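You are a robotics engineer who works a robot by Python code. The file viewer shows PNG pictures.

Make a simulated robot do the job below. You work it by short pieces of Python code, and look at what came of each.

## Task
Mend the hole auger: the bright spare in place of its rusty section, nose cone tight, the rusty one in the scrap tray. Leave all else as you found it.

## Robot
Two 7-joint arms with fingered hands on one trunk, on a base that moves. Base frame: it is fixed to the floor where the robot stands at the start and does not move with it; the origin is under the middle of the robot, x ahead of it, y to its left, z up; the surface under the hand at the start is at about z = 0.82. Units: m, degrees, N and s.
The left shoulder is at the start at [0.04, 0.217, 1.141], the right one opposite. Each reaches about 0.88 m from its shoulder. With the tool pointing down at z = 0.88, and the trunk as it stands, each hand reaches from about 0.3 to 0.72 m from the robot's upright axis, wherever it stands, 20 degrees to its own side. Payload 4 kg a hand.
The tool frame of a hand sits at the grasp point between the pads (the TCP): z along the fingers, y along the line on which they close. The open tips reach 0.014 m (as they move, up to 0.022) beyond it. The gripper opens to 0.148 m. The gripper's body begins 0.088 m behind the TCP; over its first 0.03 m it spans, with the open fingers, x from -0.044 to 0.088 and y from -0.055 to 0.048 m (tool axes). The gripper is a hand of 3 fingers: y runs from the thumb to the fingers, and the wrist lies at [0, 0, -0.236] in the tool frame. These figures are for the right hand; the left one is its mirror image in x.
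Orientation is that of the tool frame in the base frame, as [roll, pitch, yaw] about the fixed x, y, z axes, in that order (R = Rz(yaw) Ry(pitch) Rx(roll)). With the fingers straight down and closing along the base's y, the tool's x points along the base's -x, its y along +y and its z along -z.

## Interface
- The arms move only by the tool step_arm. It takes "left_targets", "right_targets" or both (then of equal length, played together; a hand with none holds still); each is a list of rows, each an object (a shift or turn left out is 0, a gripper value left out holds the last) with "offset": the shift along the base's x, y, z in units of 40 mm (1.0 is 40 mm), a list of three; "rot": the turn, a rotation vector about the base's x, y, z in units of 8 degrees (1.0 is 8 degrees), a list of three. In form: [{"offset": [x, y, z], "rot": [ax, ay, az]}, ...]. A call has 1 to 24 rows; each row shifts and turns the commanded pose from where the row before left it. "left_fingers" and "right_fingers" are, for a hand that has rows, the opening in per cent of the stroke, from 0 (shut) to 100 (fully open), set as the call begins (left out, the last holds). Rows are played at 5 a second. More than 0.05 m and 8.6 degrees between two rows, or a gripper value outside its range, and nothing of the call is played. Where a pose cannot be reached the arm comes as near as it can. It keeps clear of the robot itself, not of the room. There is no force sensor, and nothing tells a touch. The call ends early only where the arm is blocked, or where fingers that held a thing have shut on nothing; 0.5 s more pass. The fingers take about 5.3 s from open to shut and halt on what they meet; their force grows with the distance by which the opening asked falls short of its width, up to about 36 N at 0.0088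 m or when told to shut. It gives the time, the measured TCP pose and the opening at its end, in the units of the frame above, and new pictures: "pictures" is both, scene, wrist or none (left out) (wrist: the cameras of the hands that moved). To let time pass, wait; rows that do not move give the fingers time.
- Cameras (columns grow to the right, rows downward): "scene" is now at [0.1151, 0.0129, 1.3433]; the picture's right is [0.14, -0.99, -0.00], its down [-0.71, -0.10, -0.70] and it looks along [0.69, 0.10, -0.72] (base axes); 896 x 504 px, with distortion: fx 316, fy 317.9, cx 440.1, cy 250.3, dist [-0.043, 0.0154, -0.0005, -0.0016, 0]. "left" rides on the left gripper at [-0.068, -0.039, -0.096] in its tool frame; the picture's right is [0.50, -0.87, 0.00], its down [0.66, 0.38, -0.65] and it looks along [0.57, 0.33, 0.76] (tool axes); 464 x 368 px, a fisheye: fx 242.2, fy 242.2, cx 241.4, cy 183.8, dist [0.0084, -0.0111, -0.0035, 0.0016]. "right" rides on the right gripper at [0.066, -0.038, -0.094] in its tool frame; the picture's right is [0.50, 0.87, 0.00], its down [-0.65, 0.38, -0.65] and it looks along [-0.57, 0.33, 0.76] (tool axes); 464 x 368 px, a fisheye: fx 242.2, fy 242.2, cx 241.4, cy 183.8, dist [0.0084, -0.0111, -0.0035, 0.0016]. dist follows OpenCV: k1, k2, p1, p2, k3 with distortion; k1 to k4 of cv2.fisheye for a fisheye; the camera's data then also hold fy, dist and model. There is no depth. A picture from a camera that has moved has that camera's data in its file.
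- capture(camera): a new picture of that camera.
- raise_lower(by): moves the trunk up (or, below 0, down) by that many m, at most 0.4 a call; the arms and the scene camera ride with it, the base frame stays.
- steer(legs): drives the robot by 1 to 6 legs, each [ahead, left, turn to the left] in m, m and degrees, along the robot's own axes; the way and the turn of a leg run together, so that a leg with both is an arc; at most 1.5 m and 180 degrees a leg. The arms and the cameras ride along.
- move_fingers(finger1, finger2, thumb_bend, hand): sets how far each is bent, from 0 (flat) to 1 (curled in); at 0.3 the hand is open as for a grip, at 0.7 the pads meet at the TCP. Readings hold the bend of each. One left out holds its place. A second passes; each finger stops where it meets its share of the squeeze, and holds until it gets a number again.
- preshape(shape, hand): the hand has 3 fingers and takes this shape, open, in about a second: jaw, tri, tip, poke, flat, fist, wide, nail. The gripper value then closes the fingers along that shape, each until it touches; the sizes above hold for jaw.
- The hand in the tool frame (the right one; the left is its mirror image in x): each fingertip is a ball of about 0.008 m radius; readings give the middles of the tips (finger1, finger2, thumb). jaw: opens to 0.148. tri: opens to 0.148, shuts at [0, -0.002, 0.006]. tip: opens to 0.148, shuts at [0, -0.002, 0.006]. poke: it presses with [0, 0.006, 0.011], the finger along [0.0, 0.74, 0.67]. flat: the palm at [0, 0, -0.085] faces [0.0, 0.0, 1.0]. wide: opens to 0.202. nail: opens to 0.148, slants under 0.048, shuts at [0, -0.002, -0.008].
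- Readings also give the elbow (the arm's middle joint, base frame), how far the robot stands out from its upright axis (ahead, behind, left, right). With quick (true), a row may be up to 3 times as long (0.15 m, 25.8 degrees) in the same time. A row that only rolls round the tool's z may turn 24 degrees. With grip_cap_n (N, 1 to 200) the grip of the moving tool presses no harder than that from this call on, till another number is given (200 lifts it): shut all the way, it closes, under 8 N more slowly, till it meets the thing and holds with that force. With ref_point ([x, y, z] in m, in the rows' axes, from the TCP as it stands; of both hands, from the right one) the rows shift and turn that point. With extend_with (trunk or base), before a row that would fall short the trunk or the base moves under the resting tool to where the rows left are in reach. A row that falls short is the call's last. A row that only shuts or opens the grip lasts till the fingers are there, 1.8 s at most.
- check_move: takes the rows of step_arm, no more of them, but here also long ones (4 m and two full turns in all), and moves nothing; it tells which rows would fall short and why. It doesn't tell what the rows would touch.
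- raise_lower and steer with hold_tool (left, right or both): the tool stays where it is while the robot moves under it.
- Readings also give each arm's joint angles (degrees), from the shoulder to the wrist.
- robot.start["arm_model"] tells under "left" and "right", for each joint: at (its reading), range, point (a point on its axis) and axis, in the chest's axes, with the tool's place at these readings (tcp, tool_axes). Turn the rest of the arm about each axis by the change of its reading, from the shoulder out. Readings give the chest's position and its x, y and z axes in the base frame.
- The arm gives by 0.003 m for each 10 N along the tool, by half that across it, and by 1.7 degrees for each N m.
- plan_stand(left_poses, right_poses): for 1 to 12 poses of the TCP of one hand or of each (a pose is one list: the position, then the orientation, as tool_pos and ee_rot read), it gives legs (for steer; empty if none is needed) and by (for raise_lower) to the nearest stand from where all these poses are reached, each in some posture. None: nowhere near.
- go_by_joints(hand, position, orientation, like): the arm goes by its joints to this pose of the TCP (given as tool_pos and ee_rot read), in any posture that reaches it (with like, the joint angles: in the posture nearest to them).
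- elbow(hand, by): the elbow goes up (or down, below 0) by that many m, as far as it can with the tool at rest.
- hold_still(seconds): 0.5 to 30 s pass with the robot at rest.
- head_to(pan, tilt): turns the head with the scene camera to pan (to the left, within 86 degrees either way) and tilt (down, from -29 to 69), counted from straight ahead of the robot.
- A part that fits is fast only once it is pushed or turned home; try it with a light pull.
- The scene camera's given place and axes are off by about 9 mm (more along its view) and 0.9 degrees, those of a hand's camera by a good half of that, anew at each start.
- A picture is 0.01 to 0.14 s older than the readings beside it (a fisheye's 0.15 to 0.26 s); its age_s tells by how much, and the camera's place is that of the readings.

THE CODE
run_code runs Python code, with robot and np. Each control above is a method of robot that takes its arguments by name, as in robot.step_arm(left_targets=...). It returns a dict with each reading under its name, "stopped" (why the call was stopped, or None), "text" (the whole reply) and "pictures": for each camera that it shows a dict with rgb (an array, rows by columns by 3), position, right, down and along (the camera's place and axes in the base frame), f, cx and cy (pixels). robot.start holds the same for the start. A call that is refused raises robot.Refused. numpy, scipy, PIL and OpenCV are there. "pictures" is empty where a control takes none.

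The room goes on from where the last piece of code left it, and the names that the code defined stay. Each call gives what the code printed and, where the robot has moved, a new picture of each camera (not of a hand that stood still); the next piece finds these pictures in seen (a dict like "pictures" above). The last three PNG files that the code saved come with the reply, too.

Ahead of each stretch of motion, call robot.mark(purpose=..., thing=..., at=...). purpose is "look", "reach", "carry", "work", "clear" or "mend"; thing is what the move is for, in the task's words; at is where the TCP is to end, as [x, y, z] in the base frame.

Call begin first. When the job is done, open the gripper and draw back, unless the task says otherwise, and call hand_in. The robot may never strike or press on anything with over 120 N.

Request:
begin()

```text
The code runs in /workdir/runs/start0.
t: 0.0
left_tool_pos: [0.4125, 0.1871, 1.071]
left_ee_rot: [180.0, -0.2, 180.0]
left_width: 0.1477
left_shape: jaw
left_bend: [0.3, 0.3, 0.3]
left_fingertips: [[-0.071, 0.0412, 0.0061], [0.071, 0.0412, 0.0057], [-0.0003, -0.0824, 0.0063]]
left_joint angles: [110.0, 42.4, -83.6, 114.6, -113.0, 126.6, -59.6]
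left_elbow: [0.3113, 0.4415, 1.2418]
right_tool_pos: [0.4321, -0.1327, 1.0632]
right_ee_rot: [-180.0, -0.1, -180.0]
right_width: 0.148
right_shape: jaw
right_bend: [0.3, 0.3, 0.3]
right_fingertips: [[0.0709, 0.041, 0.0059], [-0.0709, 0.0414, 0.0063], [0.0001, -0.0822, 0.0047]]
right_joint angles: [103.9, 33.1, -78.0, 109.4, -120.0, 131.1, 122.0]
right_elbow: [0.3508, -0.3891, 1.2234]
trunk travel left (down, up): [-0.311, 0.195]
robot x, y, heading: [0.0001, 0.0, -0.1]
stands out: [0.515, 0.276, 0.508, 0.458]
chest position: [0.0058, -0.0011, 1.139]
chest axes: [[1.0, 0.0, -0.0045], [0.0, 1.0, -0.0003], [0.0045, 0.0003, 1.0]]
head pan, tilt: [8.0, 45.4]
at 0 s; pictures: scene, right, left
```

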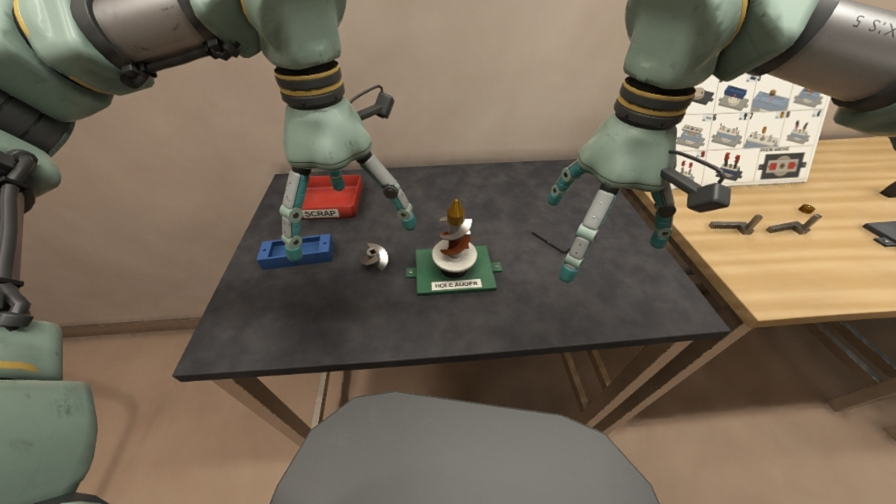

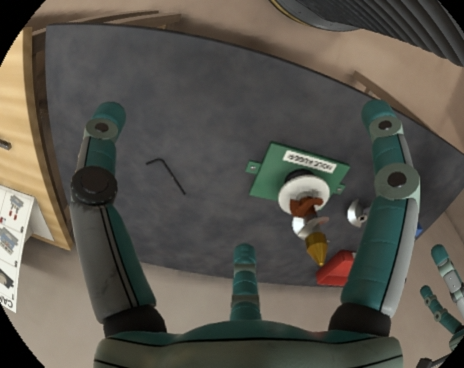

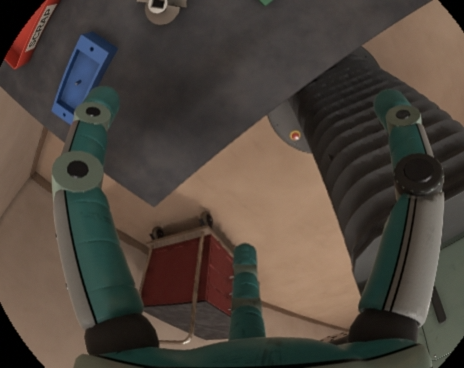

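```python
from PIL import Image
import cv2
S=robot.start
print(S.keys())
for k,v in S['pictures'].items():
    print(k,{a:(b if a!='rgb' else b.shape) for a,b in v.items()})
print(S['arm_model'])
def crop(p,box,s,name):
    im=Image.fromarray(p['rgb'].astype(np.uint8)).crop(box)
    im=im.resize((int(im.width*s),int(im.height*s)),Image.BICUBIC); im.save(name)
crop(S['pictures']['scene'],(340,180,520,310),6,'a.png')
crop(S['pictures']['right'],(230,120,400,300),6,'b.png')
crop(S['pictures']['scene'],(660,60,896,260),5,'c.png')
```

```text
dict_keys(['stopped', 'text', 't', 'left_tool_pos', 'left_ee_rot', 'left_width', 'left_shape', 'left_bend', 'left_fingertips', 'left_joint angles', 'left_elbow', 'right_tool_pos', 'right_ee_rot', 'right_width', 'right_shape', 'right_bend', 'right_fingertips', 'right_joint angles', 'right_elbow', 'trunk travel left (down, up)', 'robot x, y, heading', 'stands out', 'chest position', 'chest axes', 'head pan, tilt', 'pictures', 'arm_model'])
scene {'position': array([0.1151, 0.0129, 1.3433]), 'right': array([ 1.394e-01, -9.902e-01, -4.000e-04]), 'down': array([-0.7087, -0.0995, -0.6985]), 'along': array([ 0.6916,  0.0976, -0.7156]), 'f': 316.0, 'cx': 440.1, 'cy': 250.3, 'fy': 317.9, 'dist': array([-0.043 ,  0.0154, -0.0005, -0.0016,  0.    ]), 'model': 'radial', 'age_s': 0.034, 'rgb': (504, 896, 3)}
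right {'position': array([ 0.3661, -0.1714,  1.1569]), 'right': array([-5.000e-01,  8.661e-01,  4.000e-04]), 'down': array([0.6561, 0.3784, 0.6531]), 'along': array([ 0.5654,  0.3268, -0.7573]), 'f': 242.2, 'cx': 241.4, 'cy': 183.8, 'fy': 242.2, 'dist': array([ 0.0084, -0.0111, -0.0035,  0.0016]), 'model': 'fisheye', 'age_s': 0.158, 'rgb': (368, 464, 3)}
left {'position': array([0.48  , 0.1467, 1.167 ]), 'right': array([-0.499 , -0.8666,  0.0009]), 'down': array([-0.6552,  0.378 ,  0.6542]), 'along': array([-0.5672,  0.3257, -0.7564]), 'f': 242.2, 'cx': 241.4, 'cy': 183.8, 'fy': 242.2, 'dist': array([ 0.0084, -0.0111, -0.0035,  0.0016]), 'model': 'fisheye', 'age_s': 0.214, 'rgb': (368, 464, 3)}
{'left': {'at': [110.0, 42.4, -83.6, 114.61, -112.95, 126.65, -59.57], 'range': [[-66.0, 170.0], [-23.0, 147.0], [-147.0, 147.0], [2.0, 144.0], [-164.0, 164.0], [-164.0, 164.0], [-172.0, 172.0]], 'point': [[0.0349, 0.1461, 0.001], [0.0349, 0.2163, 0.001], [0.1108, 0.2901, 0.0291], [0.3057, 0.4405, 0.1046], [0.354, 0.3654, 0.1335], [0.4009, 0.1863, 0.1711], [0.4013, 0.1863, 0.1162]], 'axis': [[0.0, -1.0, -0.0003], [-0.3462, -0.0003, 0.9382], [-0.6928, -0.6743, -0.2558], [0.4146, -0.0821, -0.9063], [-0.248, 0.948, -0.1993], [0.4341, 0.747, 0.5035], [-0.0077, -0.0001, 1.0]], 'slides': [False, False, False, False, False, False, False], 'tcp': [0.4027, 0.1864, -0.0645], 'tool_axes': [[-1.0, -0.0007, -0.0077], [-0.0007, 1.0, 0.0], [0.0077, 0.0001, -1.0]]}, 'right': {'at': [103.86, 33.06, -78.03, 109.4, -119.99, 131.12, 122.0], 'range': [[-66.0, 170.0], [-23.0, 147.0], [-147.0, 147.0], [2.0, 144.0], [-164.0, 164.0], [-164.0, 164.0], [-172.0, 172.0]], 'point': [[0.0349, -0.1467, 0.0009], [0.0349, -0.2169, 0.0009], [0.124, -0.2767, 0.0233], [0.3458, -0.3915, 0.0855], [0.3887, -0.3139, 0.1163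], [0.4209, -0.1337, 0.1626], [0.4213, -0.1336, 0.1076]], 'axis': [[0.0, -1.0, -0.0003], [0.2438, 0.0003, -0.9698], [0.8128, -0.5456, 0.2042], [-0.3482, -0.174, 0.9211], [0.1705, 0.9545, 0.2448], [-0.4553, 0.7344, -0.5033], [0.0077, 0.0006, -1.0]], 'slides': [False, False, False, False, False, False, False], 'tcp': [0.4227, -0.1335, -0.0731], 'tool_axes': [[-1.0, -0.0004, -0.0077], [-0.0004, 1.0, 0.0006], [0.0077, 0.0006, -1.0]]}}
at 0 s; pictures: a.png, b.png, c.png
```

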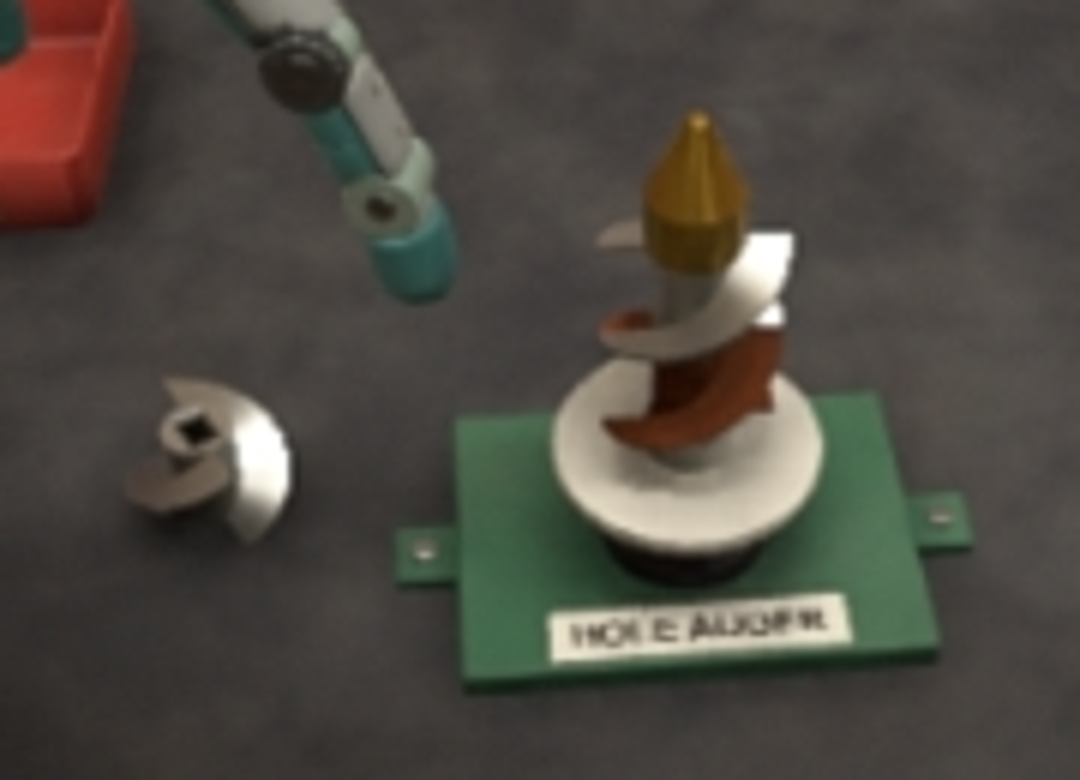

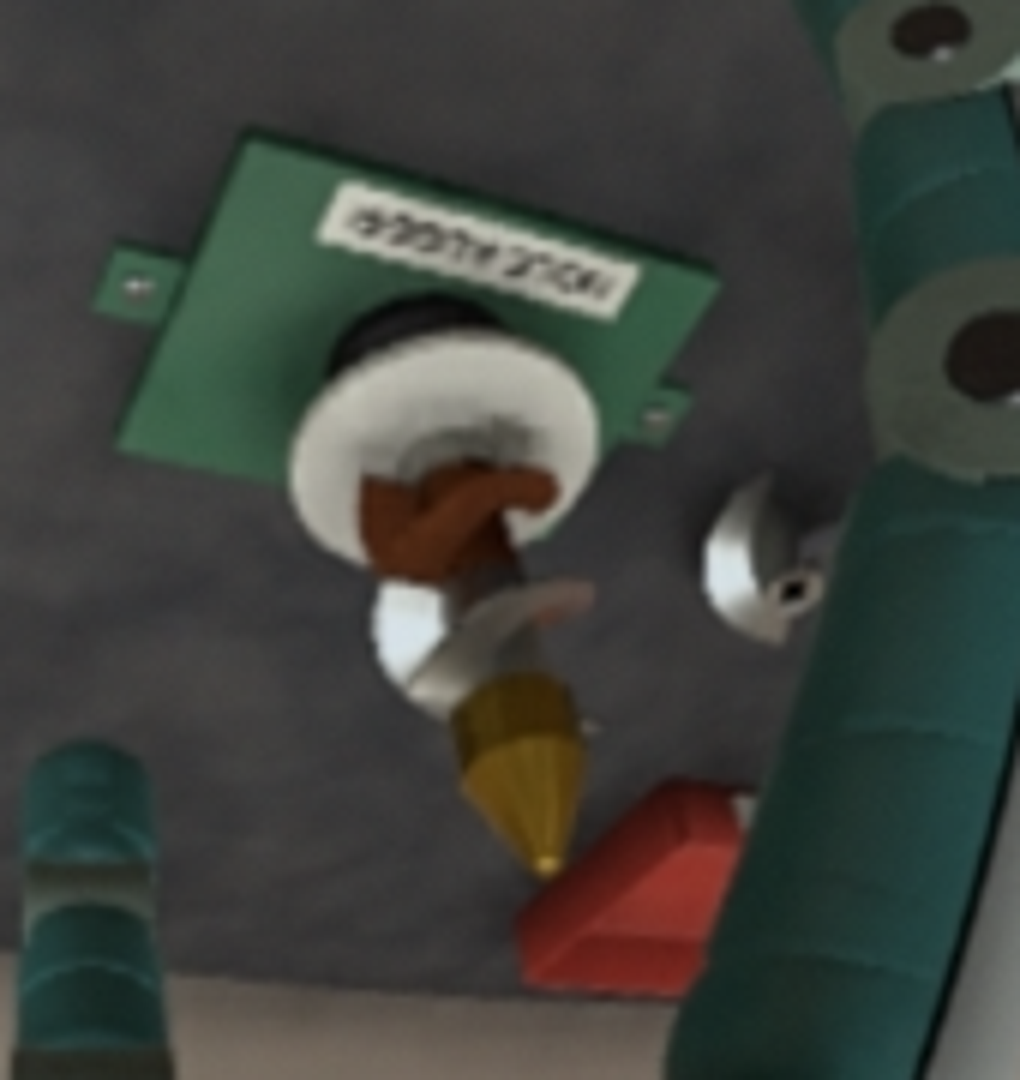

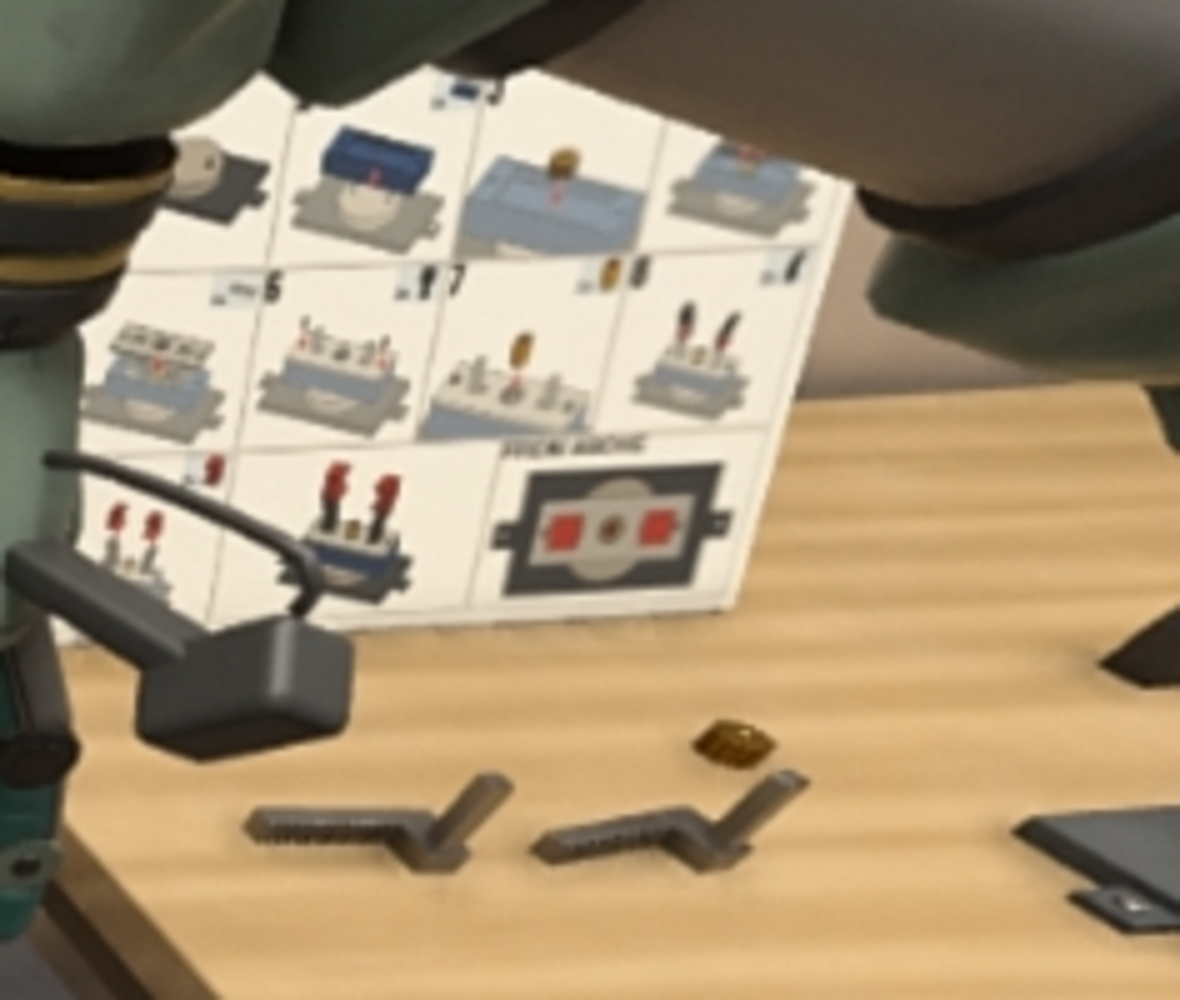

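```python
from scipy.spatial.transform import Rotation as Rot
def ray(p,u,v):
    K=np.array([[p['f'],0,p['cx']],[0,p.get('fy',p['f']),p['cy']],[0,0,1.]])
    pt=np.array([[[u,v]]],float)
    if p['model']=='fisheye':
        n=cv2.fisheye.undistortPoints(pt,K,np.array(p['dist'],float))[0,0]
    else:
        n=cv2.undistortPoints(pt,K,np.array(p['dist'],float))[0,0]
    d=n[0]*np.array(p['right'])+n[1]*np.array(p['down'])+np.array(p['along'])
    return np.array(p['position'],float),d/np.linalg.norm(d)
def proj(p,X):
    X=np.atleast_2d(np.array(X,float))-np.array(p['position'])
    c=np.stack([X@np.array(p['right']),X@np.array(p['down']),X@np.array(p['along'])],1)
    d=np.array(p['dist'])
    if p['model']=='fisheye':
        r=np.hypot(c[:,0],c[:,1]); th=np.arctan2(r,c[:,2])
        td=th*(1+d[0]*th**2+d[1]*th**4+d[2]*th**6+d[3]*th**8)
        x=c[:,0]/np.maximum(r,1e-9)*td; y=c[:,1]/np.maximum(r,1e-9)*td
    else:
        a=c[:,0]/c[:,2]; b=c[:,1]/c[:,2]; r2=a*a+b*b
        k=1+d[0]*r2+d[1]*r2**2+d[4]*r2**3
        x=a*k+2*d[2]*a*b+d[3]*(r2+2*a*a); y=b*k+d[2]*(r2+2*b*b)+2*d[3]*a*b
    return np.stack([p['f']*x+p['cx'],p.get('fy',p['f'])*y+p['cy']],1)
def onz(p,u,v,z):
    o,d=ray(p,u,v); return o+d*(z-o[2])/d[2]
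def tri(obs):
    A=np.zeros((3,3));b=np.zeros(3);rs=[]
    for p,u,v in obs:
        o,d=ray(p,u,v);M=np.eye(3)-np.outer(d,d);A+=M;b+=M@o;rs.append((o,M))
    X=np.linalg.solve(A,b)
    return X,[float(np.linalg.norm(M@(X-o))) for o,M in rs]
np.set_printoptions(precision=4,suppress=True)
P0=S['pictures'];sc=P0['scene'];rc=P0['right'];lc=P0['left']
A=lambda u,v:(sc,340+u/6-.5,180+v/6-.5)
B=lambda u,v:(rc,230+u/6-.5,120+v/6-.5)
print('tip',tri([A(698,117),B(545,866)]))
print('screwL',tri([A(425,551),B(655,416)]))
print('screwR',tri([A(940,516),B(136,287)]))
print('corner near L',tri([A(463,680),B(719,284)]))
print('corner near R',tri([A(940,648),B(246,138)]))
print('corner far R',tri([A(877,394),B(118,449)]))
print('spare hole',tri([A(195,430),B(793,590)]))
print('disc',tri([A(688,449),B(445,457)]))
crop(lc,(0,0,232,140),5,'a.png')
crop(sc,(240,160,420,290),6,'b.png')
crop(sc,(350,235,400,280),20,'c.png')
```

```text
tip (array([0.5478, 0.0469, 1.0134]), [0.007294052061873732, 0.007294052061873572])
screwL (array([0.5275, 0.1327, 0.8396]), [0.004259879602971223, 0.004259879602971367])
screwR (array([ 0.5562, -0.0421,  0.8555]), [0.002569058647836562, 0.00256905864783666])
corner near L (array([0.4767, 0.1097, 0.8409]), [0.00216257694997007, 0.00216257694997004])
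corner near R (array([ 0.5032, -0.0429,  0.8533]), [0.0007700463575831672, 0.000770046357583274])
corner far R (array([ 0.6059, -0.018 ,  0.8602]), [0.0037540892735835364, 0.0037540892735835876])
spare hole (array([0.548 , 0.2173, 0.8643]), [0.0056957738651860134, 0.0056957738651858825])
disc (array([0.5434, 0.0445, 0.8878]), [0.0035626443407667974, 0.003562644340766895])
at 0 s; pictures: a.png, b.png, c.png
```

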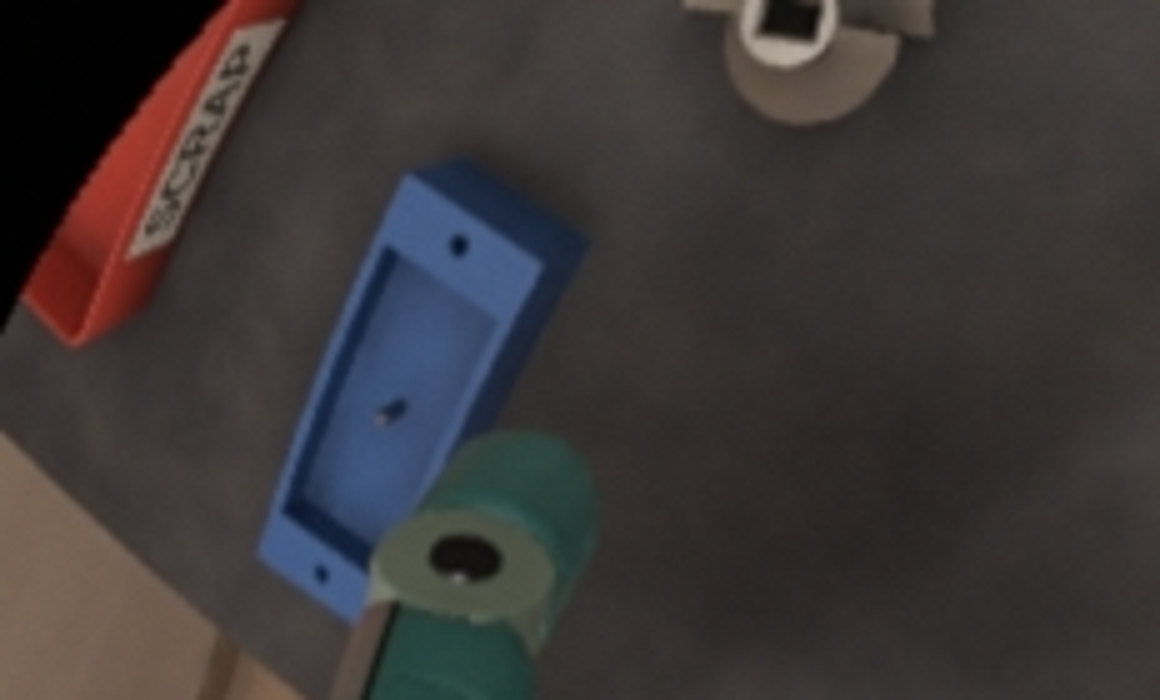

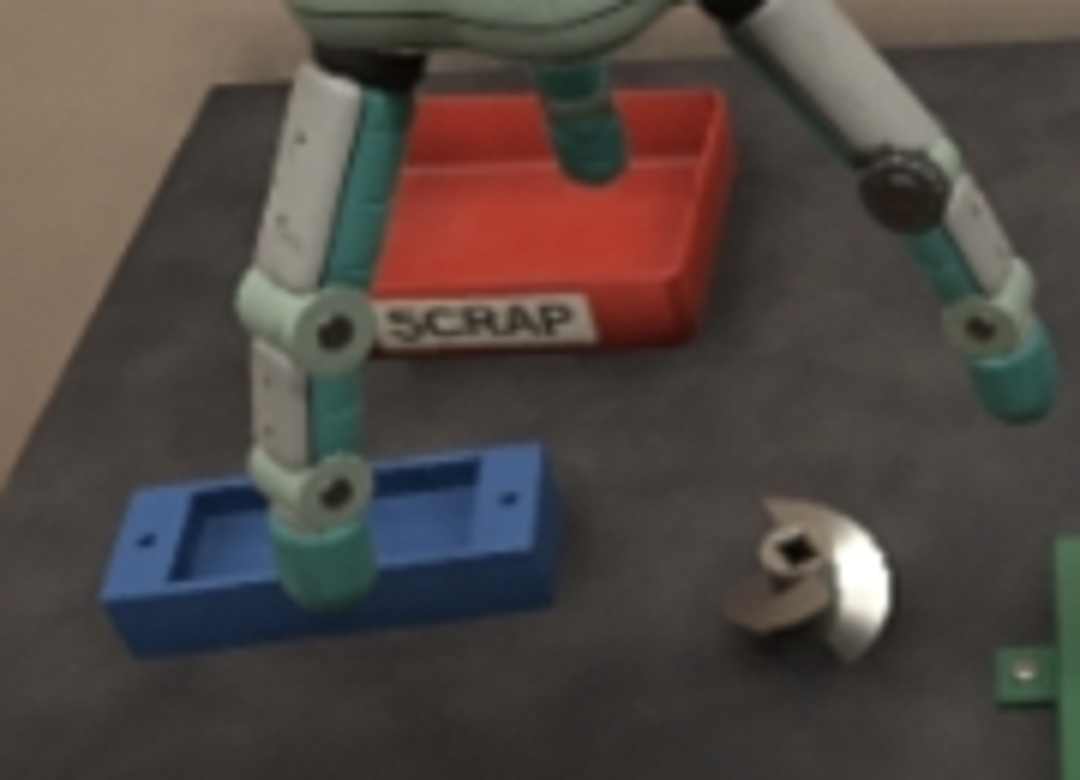

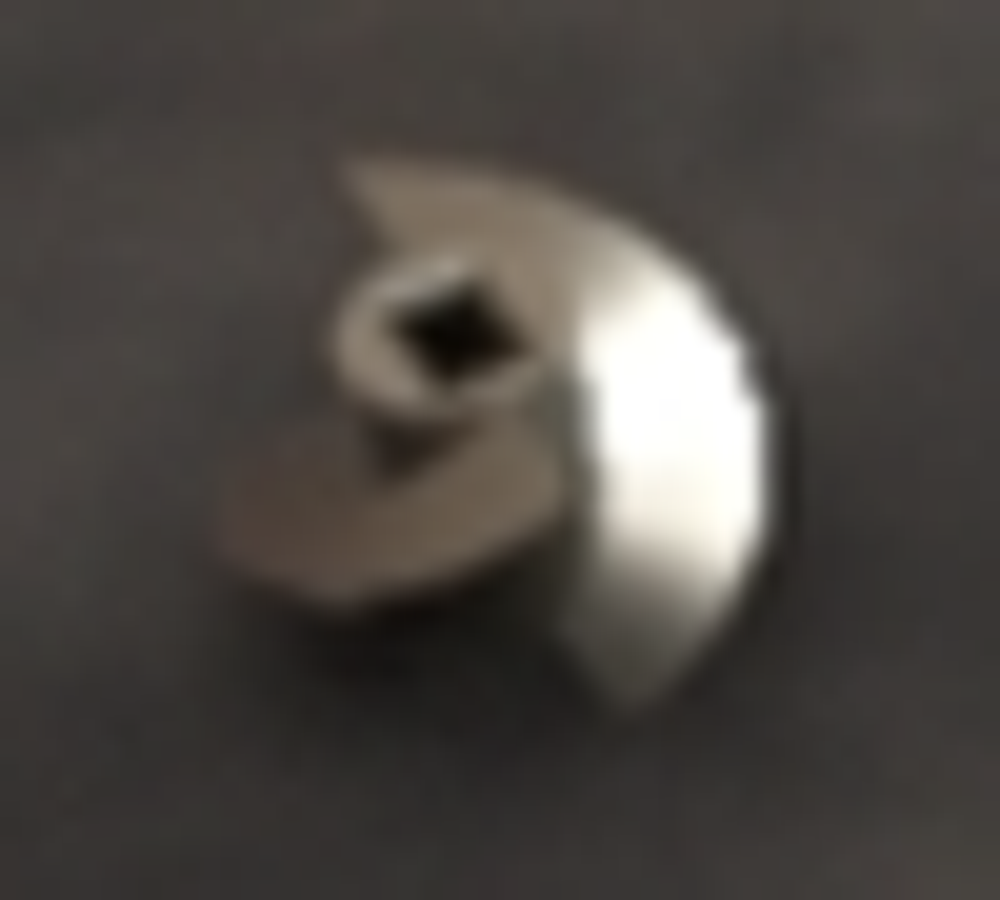

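```python
from PIL import ImageDraw
def pose(r,h): return np.array(r[h+'_tool_pos'],float),Rot.from_euler('xyz',r[h+'_ee_rot'],degrees=True).as_matrix()
def tips(r,h):
    t,R=pose(r,h); return np.array(r[h+'_fingertips'])@R.T+t
def view(p,box,s,name=None,pts=None,lines=None,gamma=1.0,grid=0,spheres=None):
    a=p['rgb'].astype(float)/255
    a=(a**gamma*255).astype(np.uint8)
    im=Image.fromarray(a).crop(box); im=im.resize((int(im.width*s),int(im.height*s)),Image.BICUBIC)
    d=ImageDraw.Draw(im)
    T=lambda uv:[((u+.5-box[0])*s,(v+.5-box[1])*s) for u,v in uv]
    if grid:
        for u in range((box[0]//grid+1)*grid,box[2],grid):
            x=(u+.5-box[0])*s; d.line([(x,0),(x,8)],fill='yellow'); d.text((x+2,8),str(u),fill='yellow')
        for v in range((box[1]//grid+1)*grid,box[3],grid):
            y=(v+.5-box[1])*s; d.line([(0,y),(8,y)],fill='yellow'); d.text((10,y-5),str(v),fill='yellow')
    if pts is not None:
        for x,y in T(proj(p,pts)): d.ellipse([x-2,y-2,x+2,y+2],fill='red')
    if spheres is not None:
        lines=list(lines or [])
        for c,rr in spheres:
            w=c-np.array(p['position']);w/=np.linalg.norm(w);e1=np.cross(w,[.3,.5,.8]);e1/=np.linalg.norm(e1);e2=np.cross(w,e1)
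            th=np.linspace(0,2*np.pi,40); lines.append(c+rr*(np.outer(np.cos(th),e1)+np.outer(np.sin(th),e2)))
    if lines is not None:
        for L in lines: d.line(T(proj(p,L)),fill=(255,0,255),width=1)
    if name: im.save(name)
    return im
sp=[(c,.008) for c in np.vstack([tips(S,'left'),tips(S,'right')])]
view(sc,(260,150,700,300),3.5,'a.png',spheres=sp,gamma=.7,grid=20)
view(rc,(0,60,464,368),3,'b.png',spheres=sp,gamma=.7,grid=20)
view(lc,(0,0,464,308),3,'c.png',spheres=sp[:3],gamma=.7,grid=20)
```

```text
at 0 s; pictures: a.png, b.png, c.png
```

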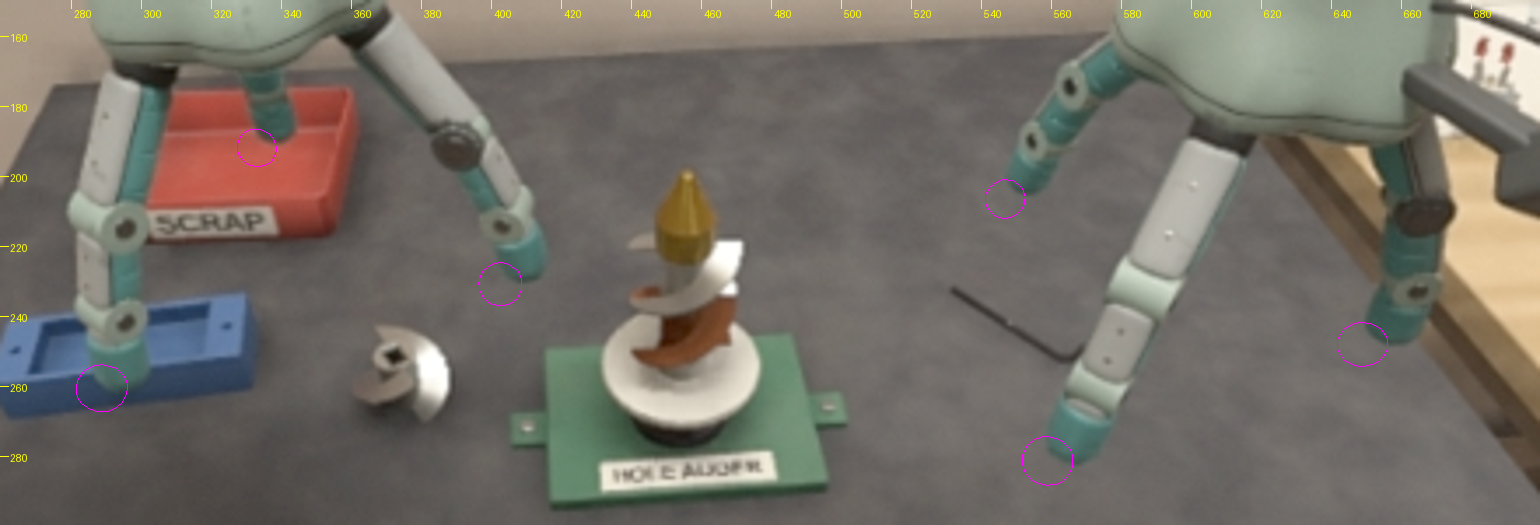

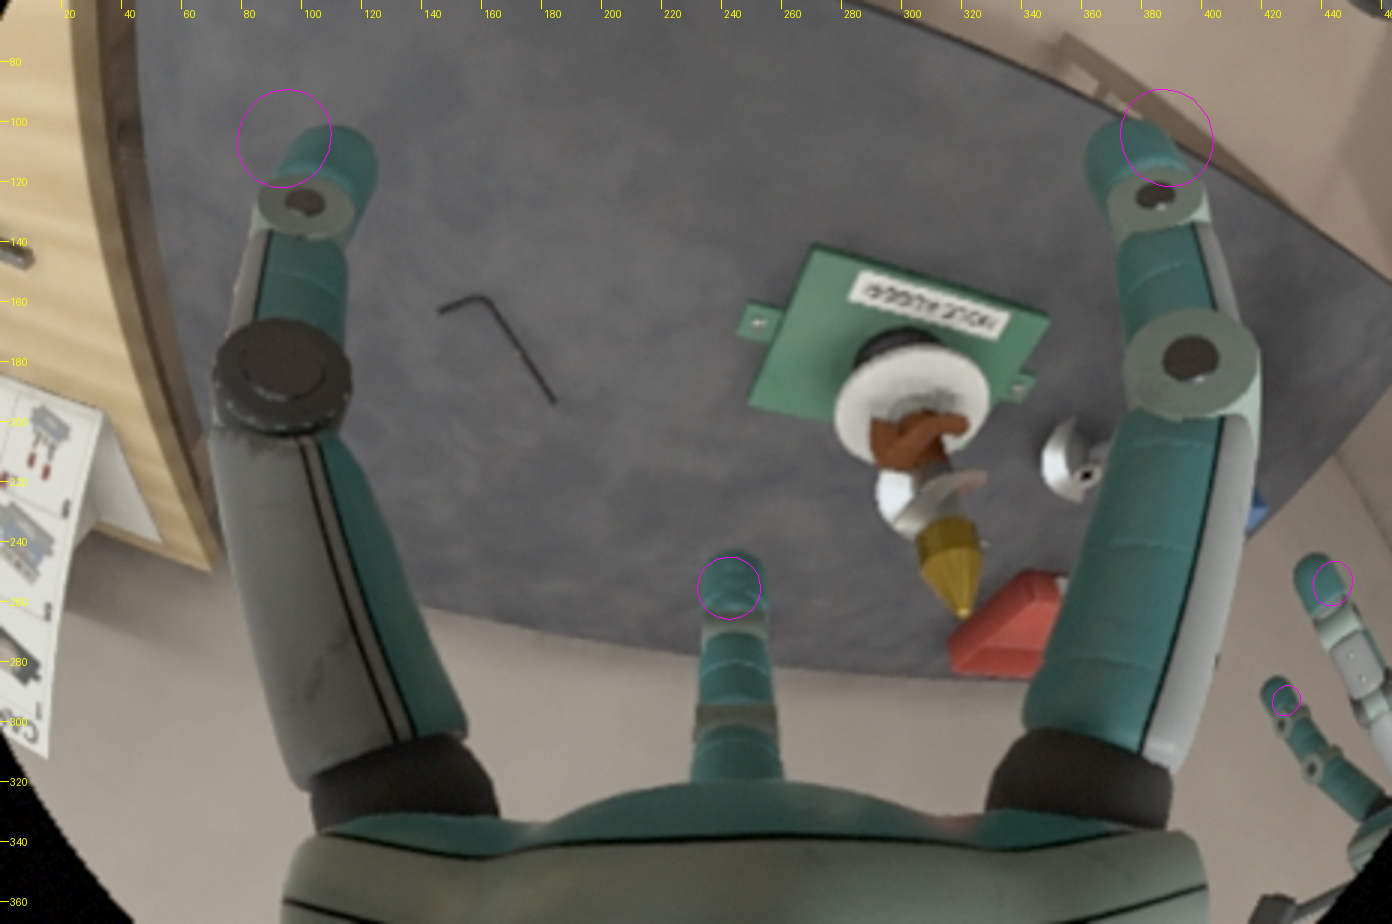

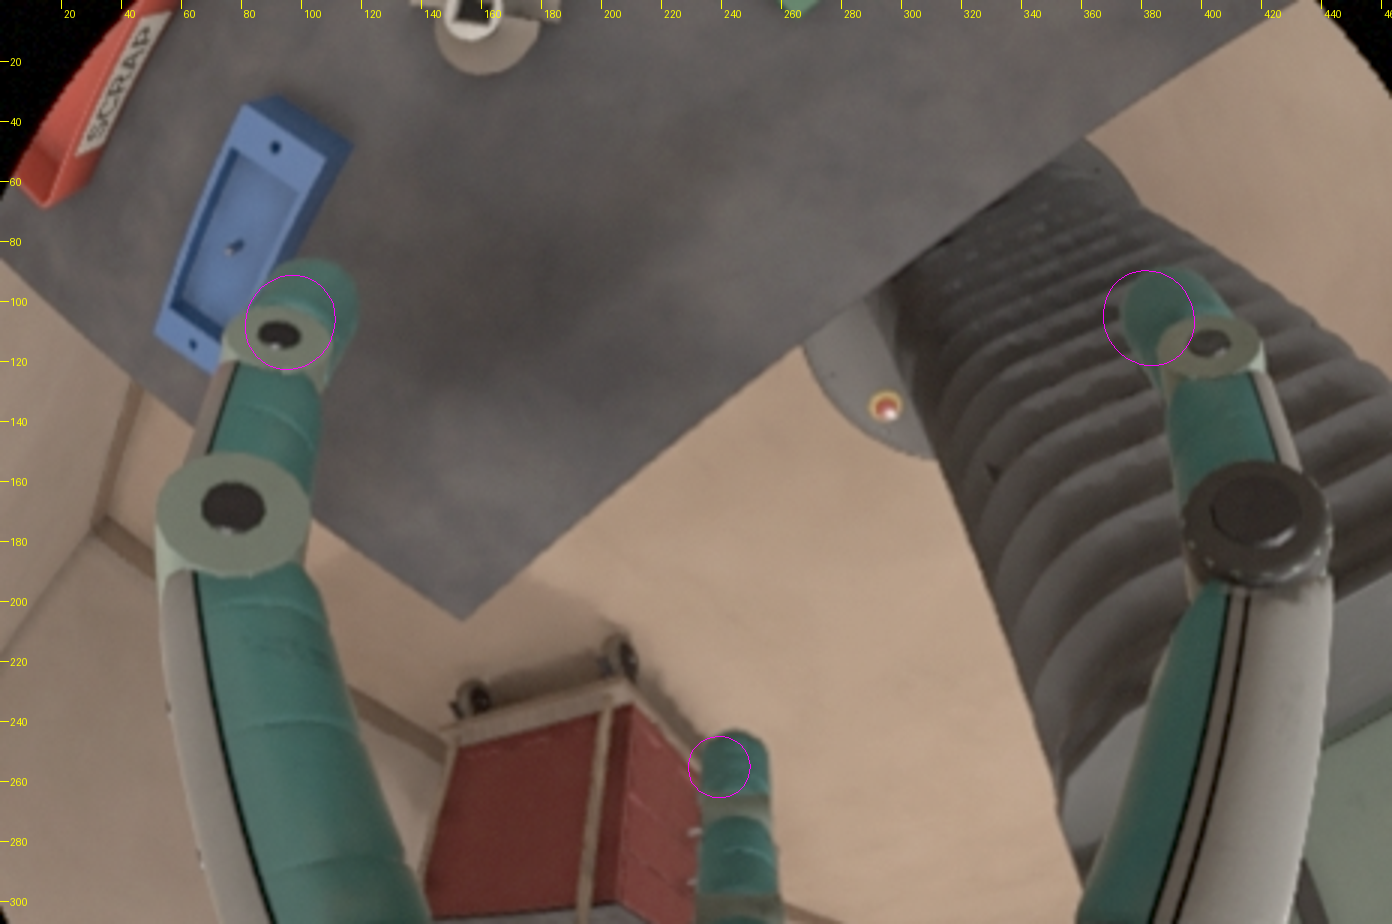

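```python
def sheet(items,name,half=14,s=12,cols=4,gamma=.7,grid=5):
    n=len(items);W=2*half*s
    im=Image.new('RGB',(W*min(cols,n),W*((n+cols-1)//cols)))
    for i,it in enumerate(items):
        p,u,v=it[:3]
        ui,vi=int(round(u)),int(round(v))
        t=view(p,(ui-half,vi-half,ui+half,vi+half),s,gamma=gamma,grid=grid)
        d=ImageDraw.Draw(t);x=(u+.5-ui+half)*s;y=(v+.5-vi+half)*s
        d.line([(x-5,y),(x+5,y)],fill='red');d.line([(x,y-5),(x,y+5)],fill='red')
        if len(it)>3 and it[3]: r=it[3]*s; d.ellipse([x-r,y-r,x+r,y+r],outline=(255,0,255))
        d.rectangle([0,0,W-1,W-1],outline='white')
        im.paste(t,((i%cols)*W,(i//cols)*W))
    im.save(name)
sheet([(sc,338.3,184.5,5.6),(sc,294,253.5,7.2),(sc,408.8,223.3,6.2),(sc,553.3,199.5,5.7),(sc,567,275,7.3),(sc,657.5,241,7)],'a.png',cols=3)
sheet([(rc,109.5,116.5,15),(rc,376,114.5,15),(rc,243.5,253.3,10.3),(rc,438,251,7),(rc,424.7,290,5),(lc,103.5,101.5,15.7),(lc,389.5,104,15.7),(lc,244.7,253.3,10.5)],'b.png',half=24,s=8)
sheet([A(698,117),A(425,551),A(940,516),A(463,680),A(940,648),A(877,394),A(455,417),A(195,430),(sc,324.2,242.5),(sc,263.9,249.7),(sc,173.5,376),(sc,531.5,232)],'c.png',half=10,s=16)
```

```text
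at 0 s; pictures: a.png, b.png, c.png
```

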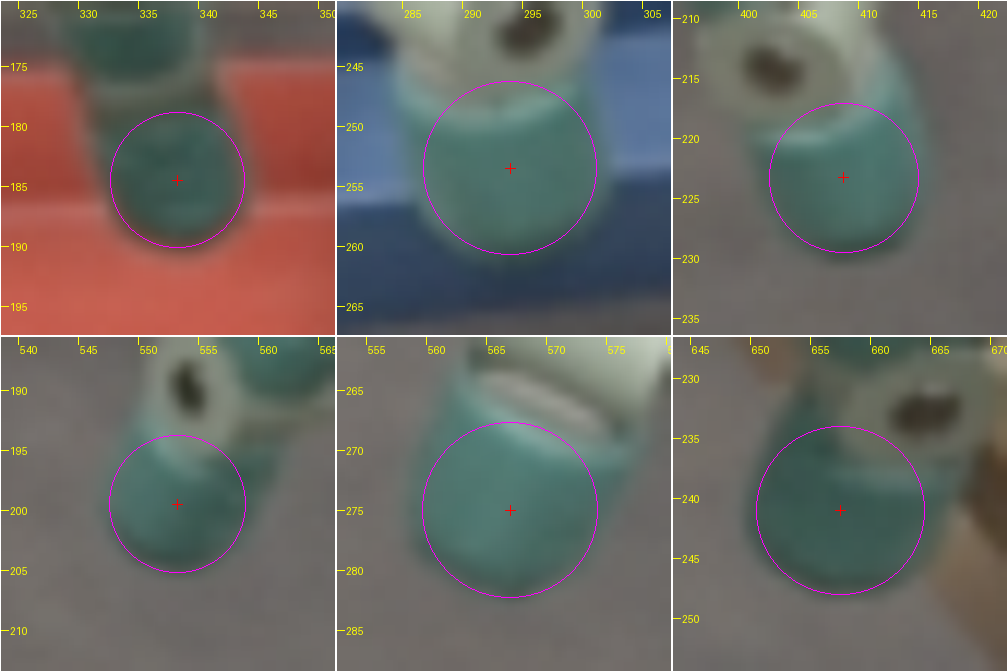

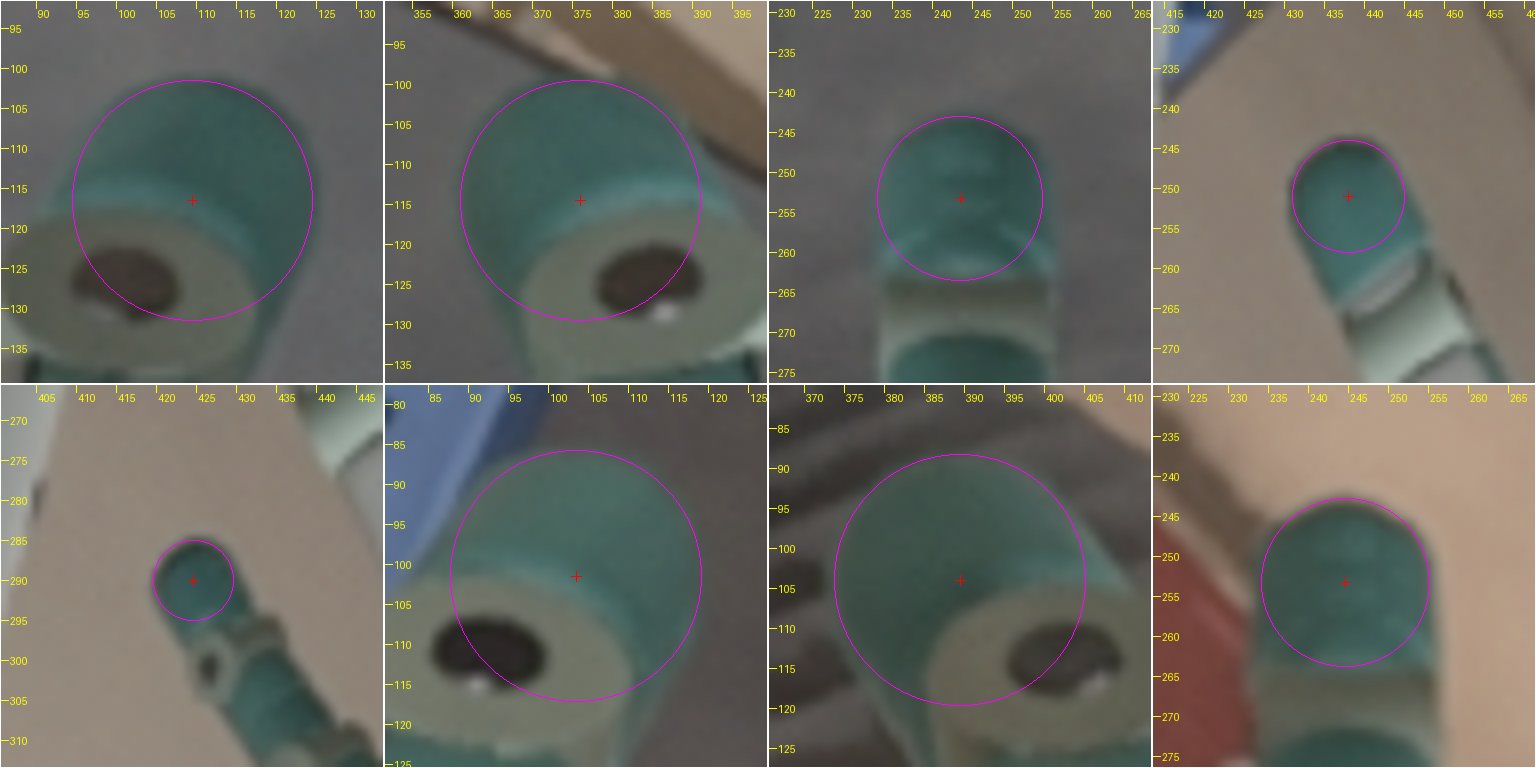

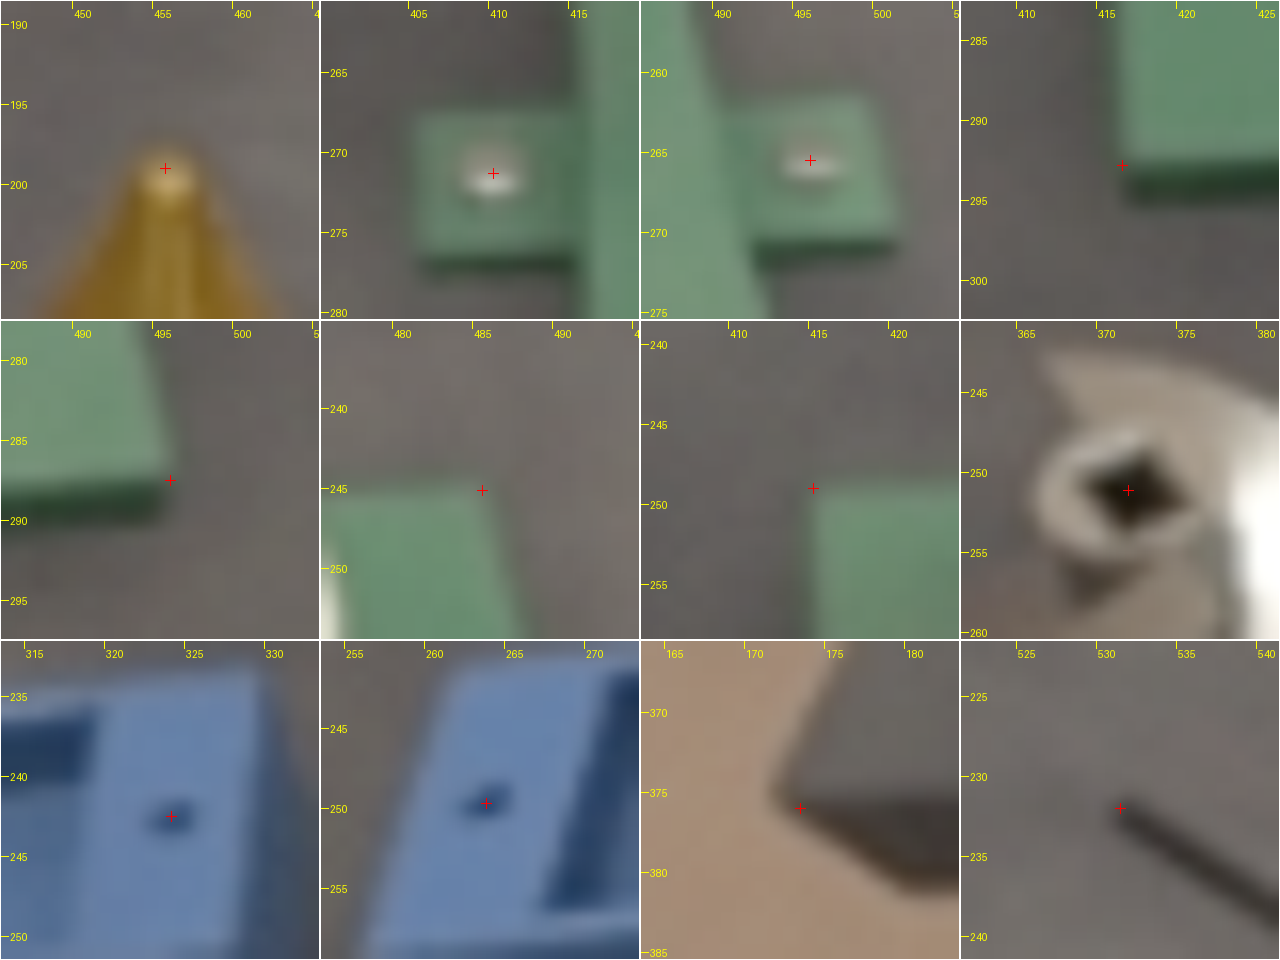

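```python
from scipy.optimize import least_squares
CAL={'scene':np.zeros(6),'right':np.zeros(6),'left':np.zeros(6)}
for k in P0: P0[k]['cam']=k
def corr(p,c=None):
    c=CAL[p['cam']] if c is None else c
    M=np.stack([p['right'],p['down'],p['along']],1); U,_,Vt=np.linalg.svd(M); M=U@Vt
    q=dict(p); q['position']=np.array(p['position'])+M@c[:3]
    M2=M@Rot.from_rotvec(c[3:]).as_matrix()
    q['right'],q['down'],q['along']=M2.T
    return q
TL=tips(S,'left');TR=tips(S,'right')
KNOWN=[(sc,TL[0],338.3,184.5,.7),(sc,TL[1],294,253.8,.7),(sc,TL[2],409.2,223.6,.7),(sc,TR[1],553.1,199.5,.7),(sc,TR[0],566.7,275,.7),(sc,TR[2],657.4,240.8,.7),
(rc,TR[2],110,116.5,1.2),(rc,TR[0],376,114.3,1.2),(rc,TR[1],243.7,253.3,1.2),(rc,TL[2],437.7,250.8,1),(rc,TL[0],424.6,289.9,1),
(lc,TL[0],103.5,101.5,1.2),(lc,TL[2],389.5,104,1.2),(lc,TL[1],244.7,253,1.2)]
OBS={'tip':[(sc,456,199.3),B(545,866)],'scrL':[A(425,551),B(655,416)],'scrR':[A(940,516),B(136,287)],
'cNL':[(sc,416.7,292.6),B(719,284)],'cNR':[(sc,496.2,287.2),B(246,138)],'cFR':[(sc,485.6,244.7),B(118,449)],
'spare':[(sc,372.3,251.3),B(793,590)],
'b1':[(sc,324.2,242.6),(lc,459/5-.5,245/5-.5)],'b2':[(sc,263.9,249.6),(lc,321/5-.5,574/5-.5)],
'tNL':[(sc,172,375.8),(lc,153.8,206.6)],'key':[(sc,531.5,232),(rc,184.3,193.8)],
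'b3':[(sc,329.8,233.2),(lc,408/5-.5,174/5-.5)],'b4':[(sc,256.6,259.2),(lc,256/5-.5,553/5-.5)]}
LEVEL=[['scrL','scrR'],['cNL','cNR','cFR'],['b1','b2','b3','b4']]
PTS={}
def bundle(verbose=True):
    names=list(OBS)
    x0=np.concatenate([CAL['scene'],CAL['right'],CAL['left']]+[tri([(corr(p),u,v) for p,u,v in OBS[n]])[0] for n in names])
    def f(x,det=False):
        C={'scene':x[:6],'right':x[6:12],'left':x[12:18]};X=dict(zip(names,x[18:].reshape(-1,3)));r=[];cache={};D=[]
        def cp(p):
            if id(p) not in cache: cache[id(p)]=corr(p,C[p['cam']])
            return cache[id(p)]
        for p,Y,u,v,s in KNOWN:
            e=proj(cp(p),Y)[0]-[u,v]; r+=list(e/s);D.append(('K',p['cam'],e.round(1)))
        for n in names:
            for p,u,v in OBS[n]:
                e=proj(cp(p),X[n])[0]-[u,v]; r+=list(e/.5);D.append((n,p['cam'],e.round(1)))
        for L in LEVEL:
            for n in L[1:]: r.append((X[n][2]-X[L[0]][2])/.0003)
        r+=list(C['scene']/np.array([.008,.008,.012,.012,.012,.012]))
        for k in('left','right'): r+=list(C[k]/np.array([.005,.005,.008,.008,.008,.008]))
        return D if det else np.array(r)
    s=least_squares(f,x0,x_scale=.01,loss='soft_l1',f_scale=2);x=s.x
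    sd=np.sqrt(np.diag(np.linalg.inv(s.jac.T@s.jac)))
    CAL.update(scene=x[:6],right=x[6:12],left=x[12:18]);PTS.update(zip(names,x[18:].reshape(-1,3)))
    if verbose:
        print('cost',s.cost,CAL,sd[:18])
        for i,n in enumerate(names): print(n,PTS[n],sd[18+3*i:21+3*i])
        print([d for d in f(x,True) if np.abs(d[2]).max()>.9])
bundle()
```

```text
cost 86.48771255938574 {'scene': array([-0.0042,  0.0034,  0.0029, -0.013 , -0.0096,  0.    ]), 'right': array([-0.001 , -0.0008, -0.0141,  0.0048, -0.0014,  0.0082]), 'left': array([-0.005 ,  0.002 ,  0.0003,  0.0019,  0.0044, -0.0023])} [0.0021 0.002  0.0009 0.0046 0.0042 0.0019 0.001  0.0008 0.0008 0.0042
 0.0046 0.0028 0.001  0.0008 0.0007 0.0054 0.0056 0.0038]
tip [0.5497 0.0561 1.0056] [0.0016 0.0011 0.0014]
scrL [0.5275 0.1452 0.825 ] [0.0024 0.0018 0.003 ]
scrR [ 0.5691 -0.0338  0.825 ] [0.0026 0.0011 0.003 ]
cNL [0.4739 0.1207 0.8288] [0.002  0.0015 0.0027]
cNR [ 0.5086 -0.0353  0.8288] [0.002  0.001  0.0027]
cFR [ 0.6244 -0.0076  0.8289] [0.003  0.0012 0.0027]
spare [0.5464 0.2293 0.8545] [0.0028 0.0024 0.0032]
b1 [0.5656 0.3486 0.8442] [0.003  0.0033 0.0045]
b2 [0.5258 0.4736 0.8442] [0.0029 0.005  0.0045]
tNL [0.2531 0.5039 0.8129] [0.0018 0.0043 0.004 ]
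key [ 0.6923 -0.1158  0.8205] [0.0061 0.0013 0.0057]
b3 [0.5954 0.3478 0.8442] [0.0035 0.0033 0.0045]
b4 [0.5451 0.499  0.8441] [0.0038 0.0053 0.0045]
[('b4', 'scene', array([  0.9, -16.5])), ('b4', 'left', array([0.3, 3.7]))]
at 0 s; pictures: none, as the robot has not moved
```

```python
OBS['b4'][0]=(sc,261.7,240.9)
bundle()
def circ(c,z,r,n=48):
    th=np.linspace(0,2*np.pi,n+1); return np.stack([c[0]+r*np.cos(th),c[1]+r*np.sin(th),np.full_like(th,z)],1)
def flight(c,z0,H,r0,r1,a0,span=180,hand=1):
    t=np.linspace(0,1,25);a=np.radians(a0+hand*span*t)
    o=np.stack([c[0]+r1*np.cos(a),c[1]+r1*np.sin(a),z0+H*t],1);i=np.stack([c[0]+r0*np.cos(a),c[1]+r0*np.sin(a),z0+H*t],1)
    return np.vstack([i[:1],o,i[-1:]])
AX=(PTS['cNL']+PTS['cFR'])/2;print(AX,(PTS['scrL']+PTS['scrR'])/2)
print('disc',tri([(corr(sc),)+A(688,449)[1:],(corr(rc),)+B(445,457)[1:]]))
ticks=np.array([[AX[0],AX[1],z] for z in np.arange(.82,1.011,.01)])
view(corr(sc),(420,190,490,285),13,'a.png',pts=ticks,gamma=.7,grid=10)
view(corr(rc),(265,160,345,275),11,'b.png',pts=ticks,gamma=.7,grid=10)
```

```text
cost 8.57328899374675 {'scene': array([-0.0042,  0.0039,  0.0029, -0.0119, -0.0093, -0.0003]), 'right': array([-0.0009, -0.0009, -0.0141,  0.004 , -0.0018,  0.0079]), 'left': array([-0.0052,  0.0018,  0.0004,  0.0008,  0.0052, -0.0006])} [0.0021 0.0019 0.0009 0.0045 0.0041 0.002  0.001  0.0008 0.0008 0.0041
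 0.0046 0.0028 0.001  0.0008 0.0007 0.0052 0.0053 0.0038]
tip [0.5498 0.056  1.0058] [0.0016 0.0011 0.0014]
scrL [0.5277 0.1451 0.8254] [0.0024 0.0018 0.003 ]
scrR [ 0.5692 -0.0339  0.8254] [0.0026 0.0011 0.003 ]
cNL [0.474  0.1205 0.8291] [0.0019 0.0015 0.0026]
cNR [ 0.5088 -0.0354  0.8291] [0.002  0.001  0.0026]
cFR [ 0.6246 -0.0076  0.8291] [0.003  0.0012 0.0027]
spare [0.5465 0.2292 0.8547] [0.0028 0.0024 0.0032]
b1 [0.5638 0.346  0.8479] [0.0028 0.0029 0.004 ]
b2 [0.5242 0.4699 0.8479] [0.0026 0.0045 0.004 ]
tNL [0.2533 0.5033 0.8133] [0.0018 0.0041 0.0038]
key [ 0.6924 -0.1158  0.821 ] [0.0061 0.0013 0.0057]
b3 [0.5932 0.3451 0.8479] [0.0031 0.0029 0.004 ]
b4 [0.5488 0.4887 0.8479] [0.0029 0.0048 0.004 ]
[]
[0.5493 0.0565 0.8291] [0.5485 0.0556 0.8254]
disc (array([0.5482, 0.0557, 0.8704]), [0.0004728606757162014, 0.00047286067571618594])
at 0 s; pictures: a.png, b.png
```

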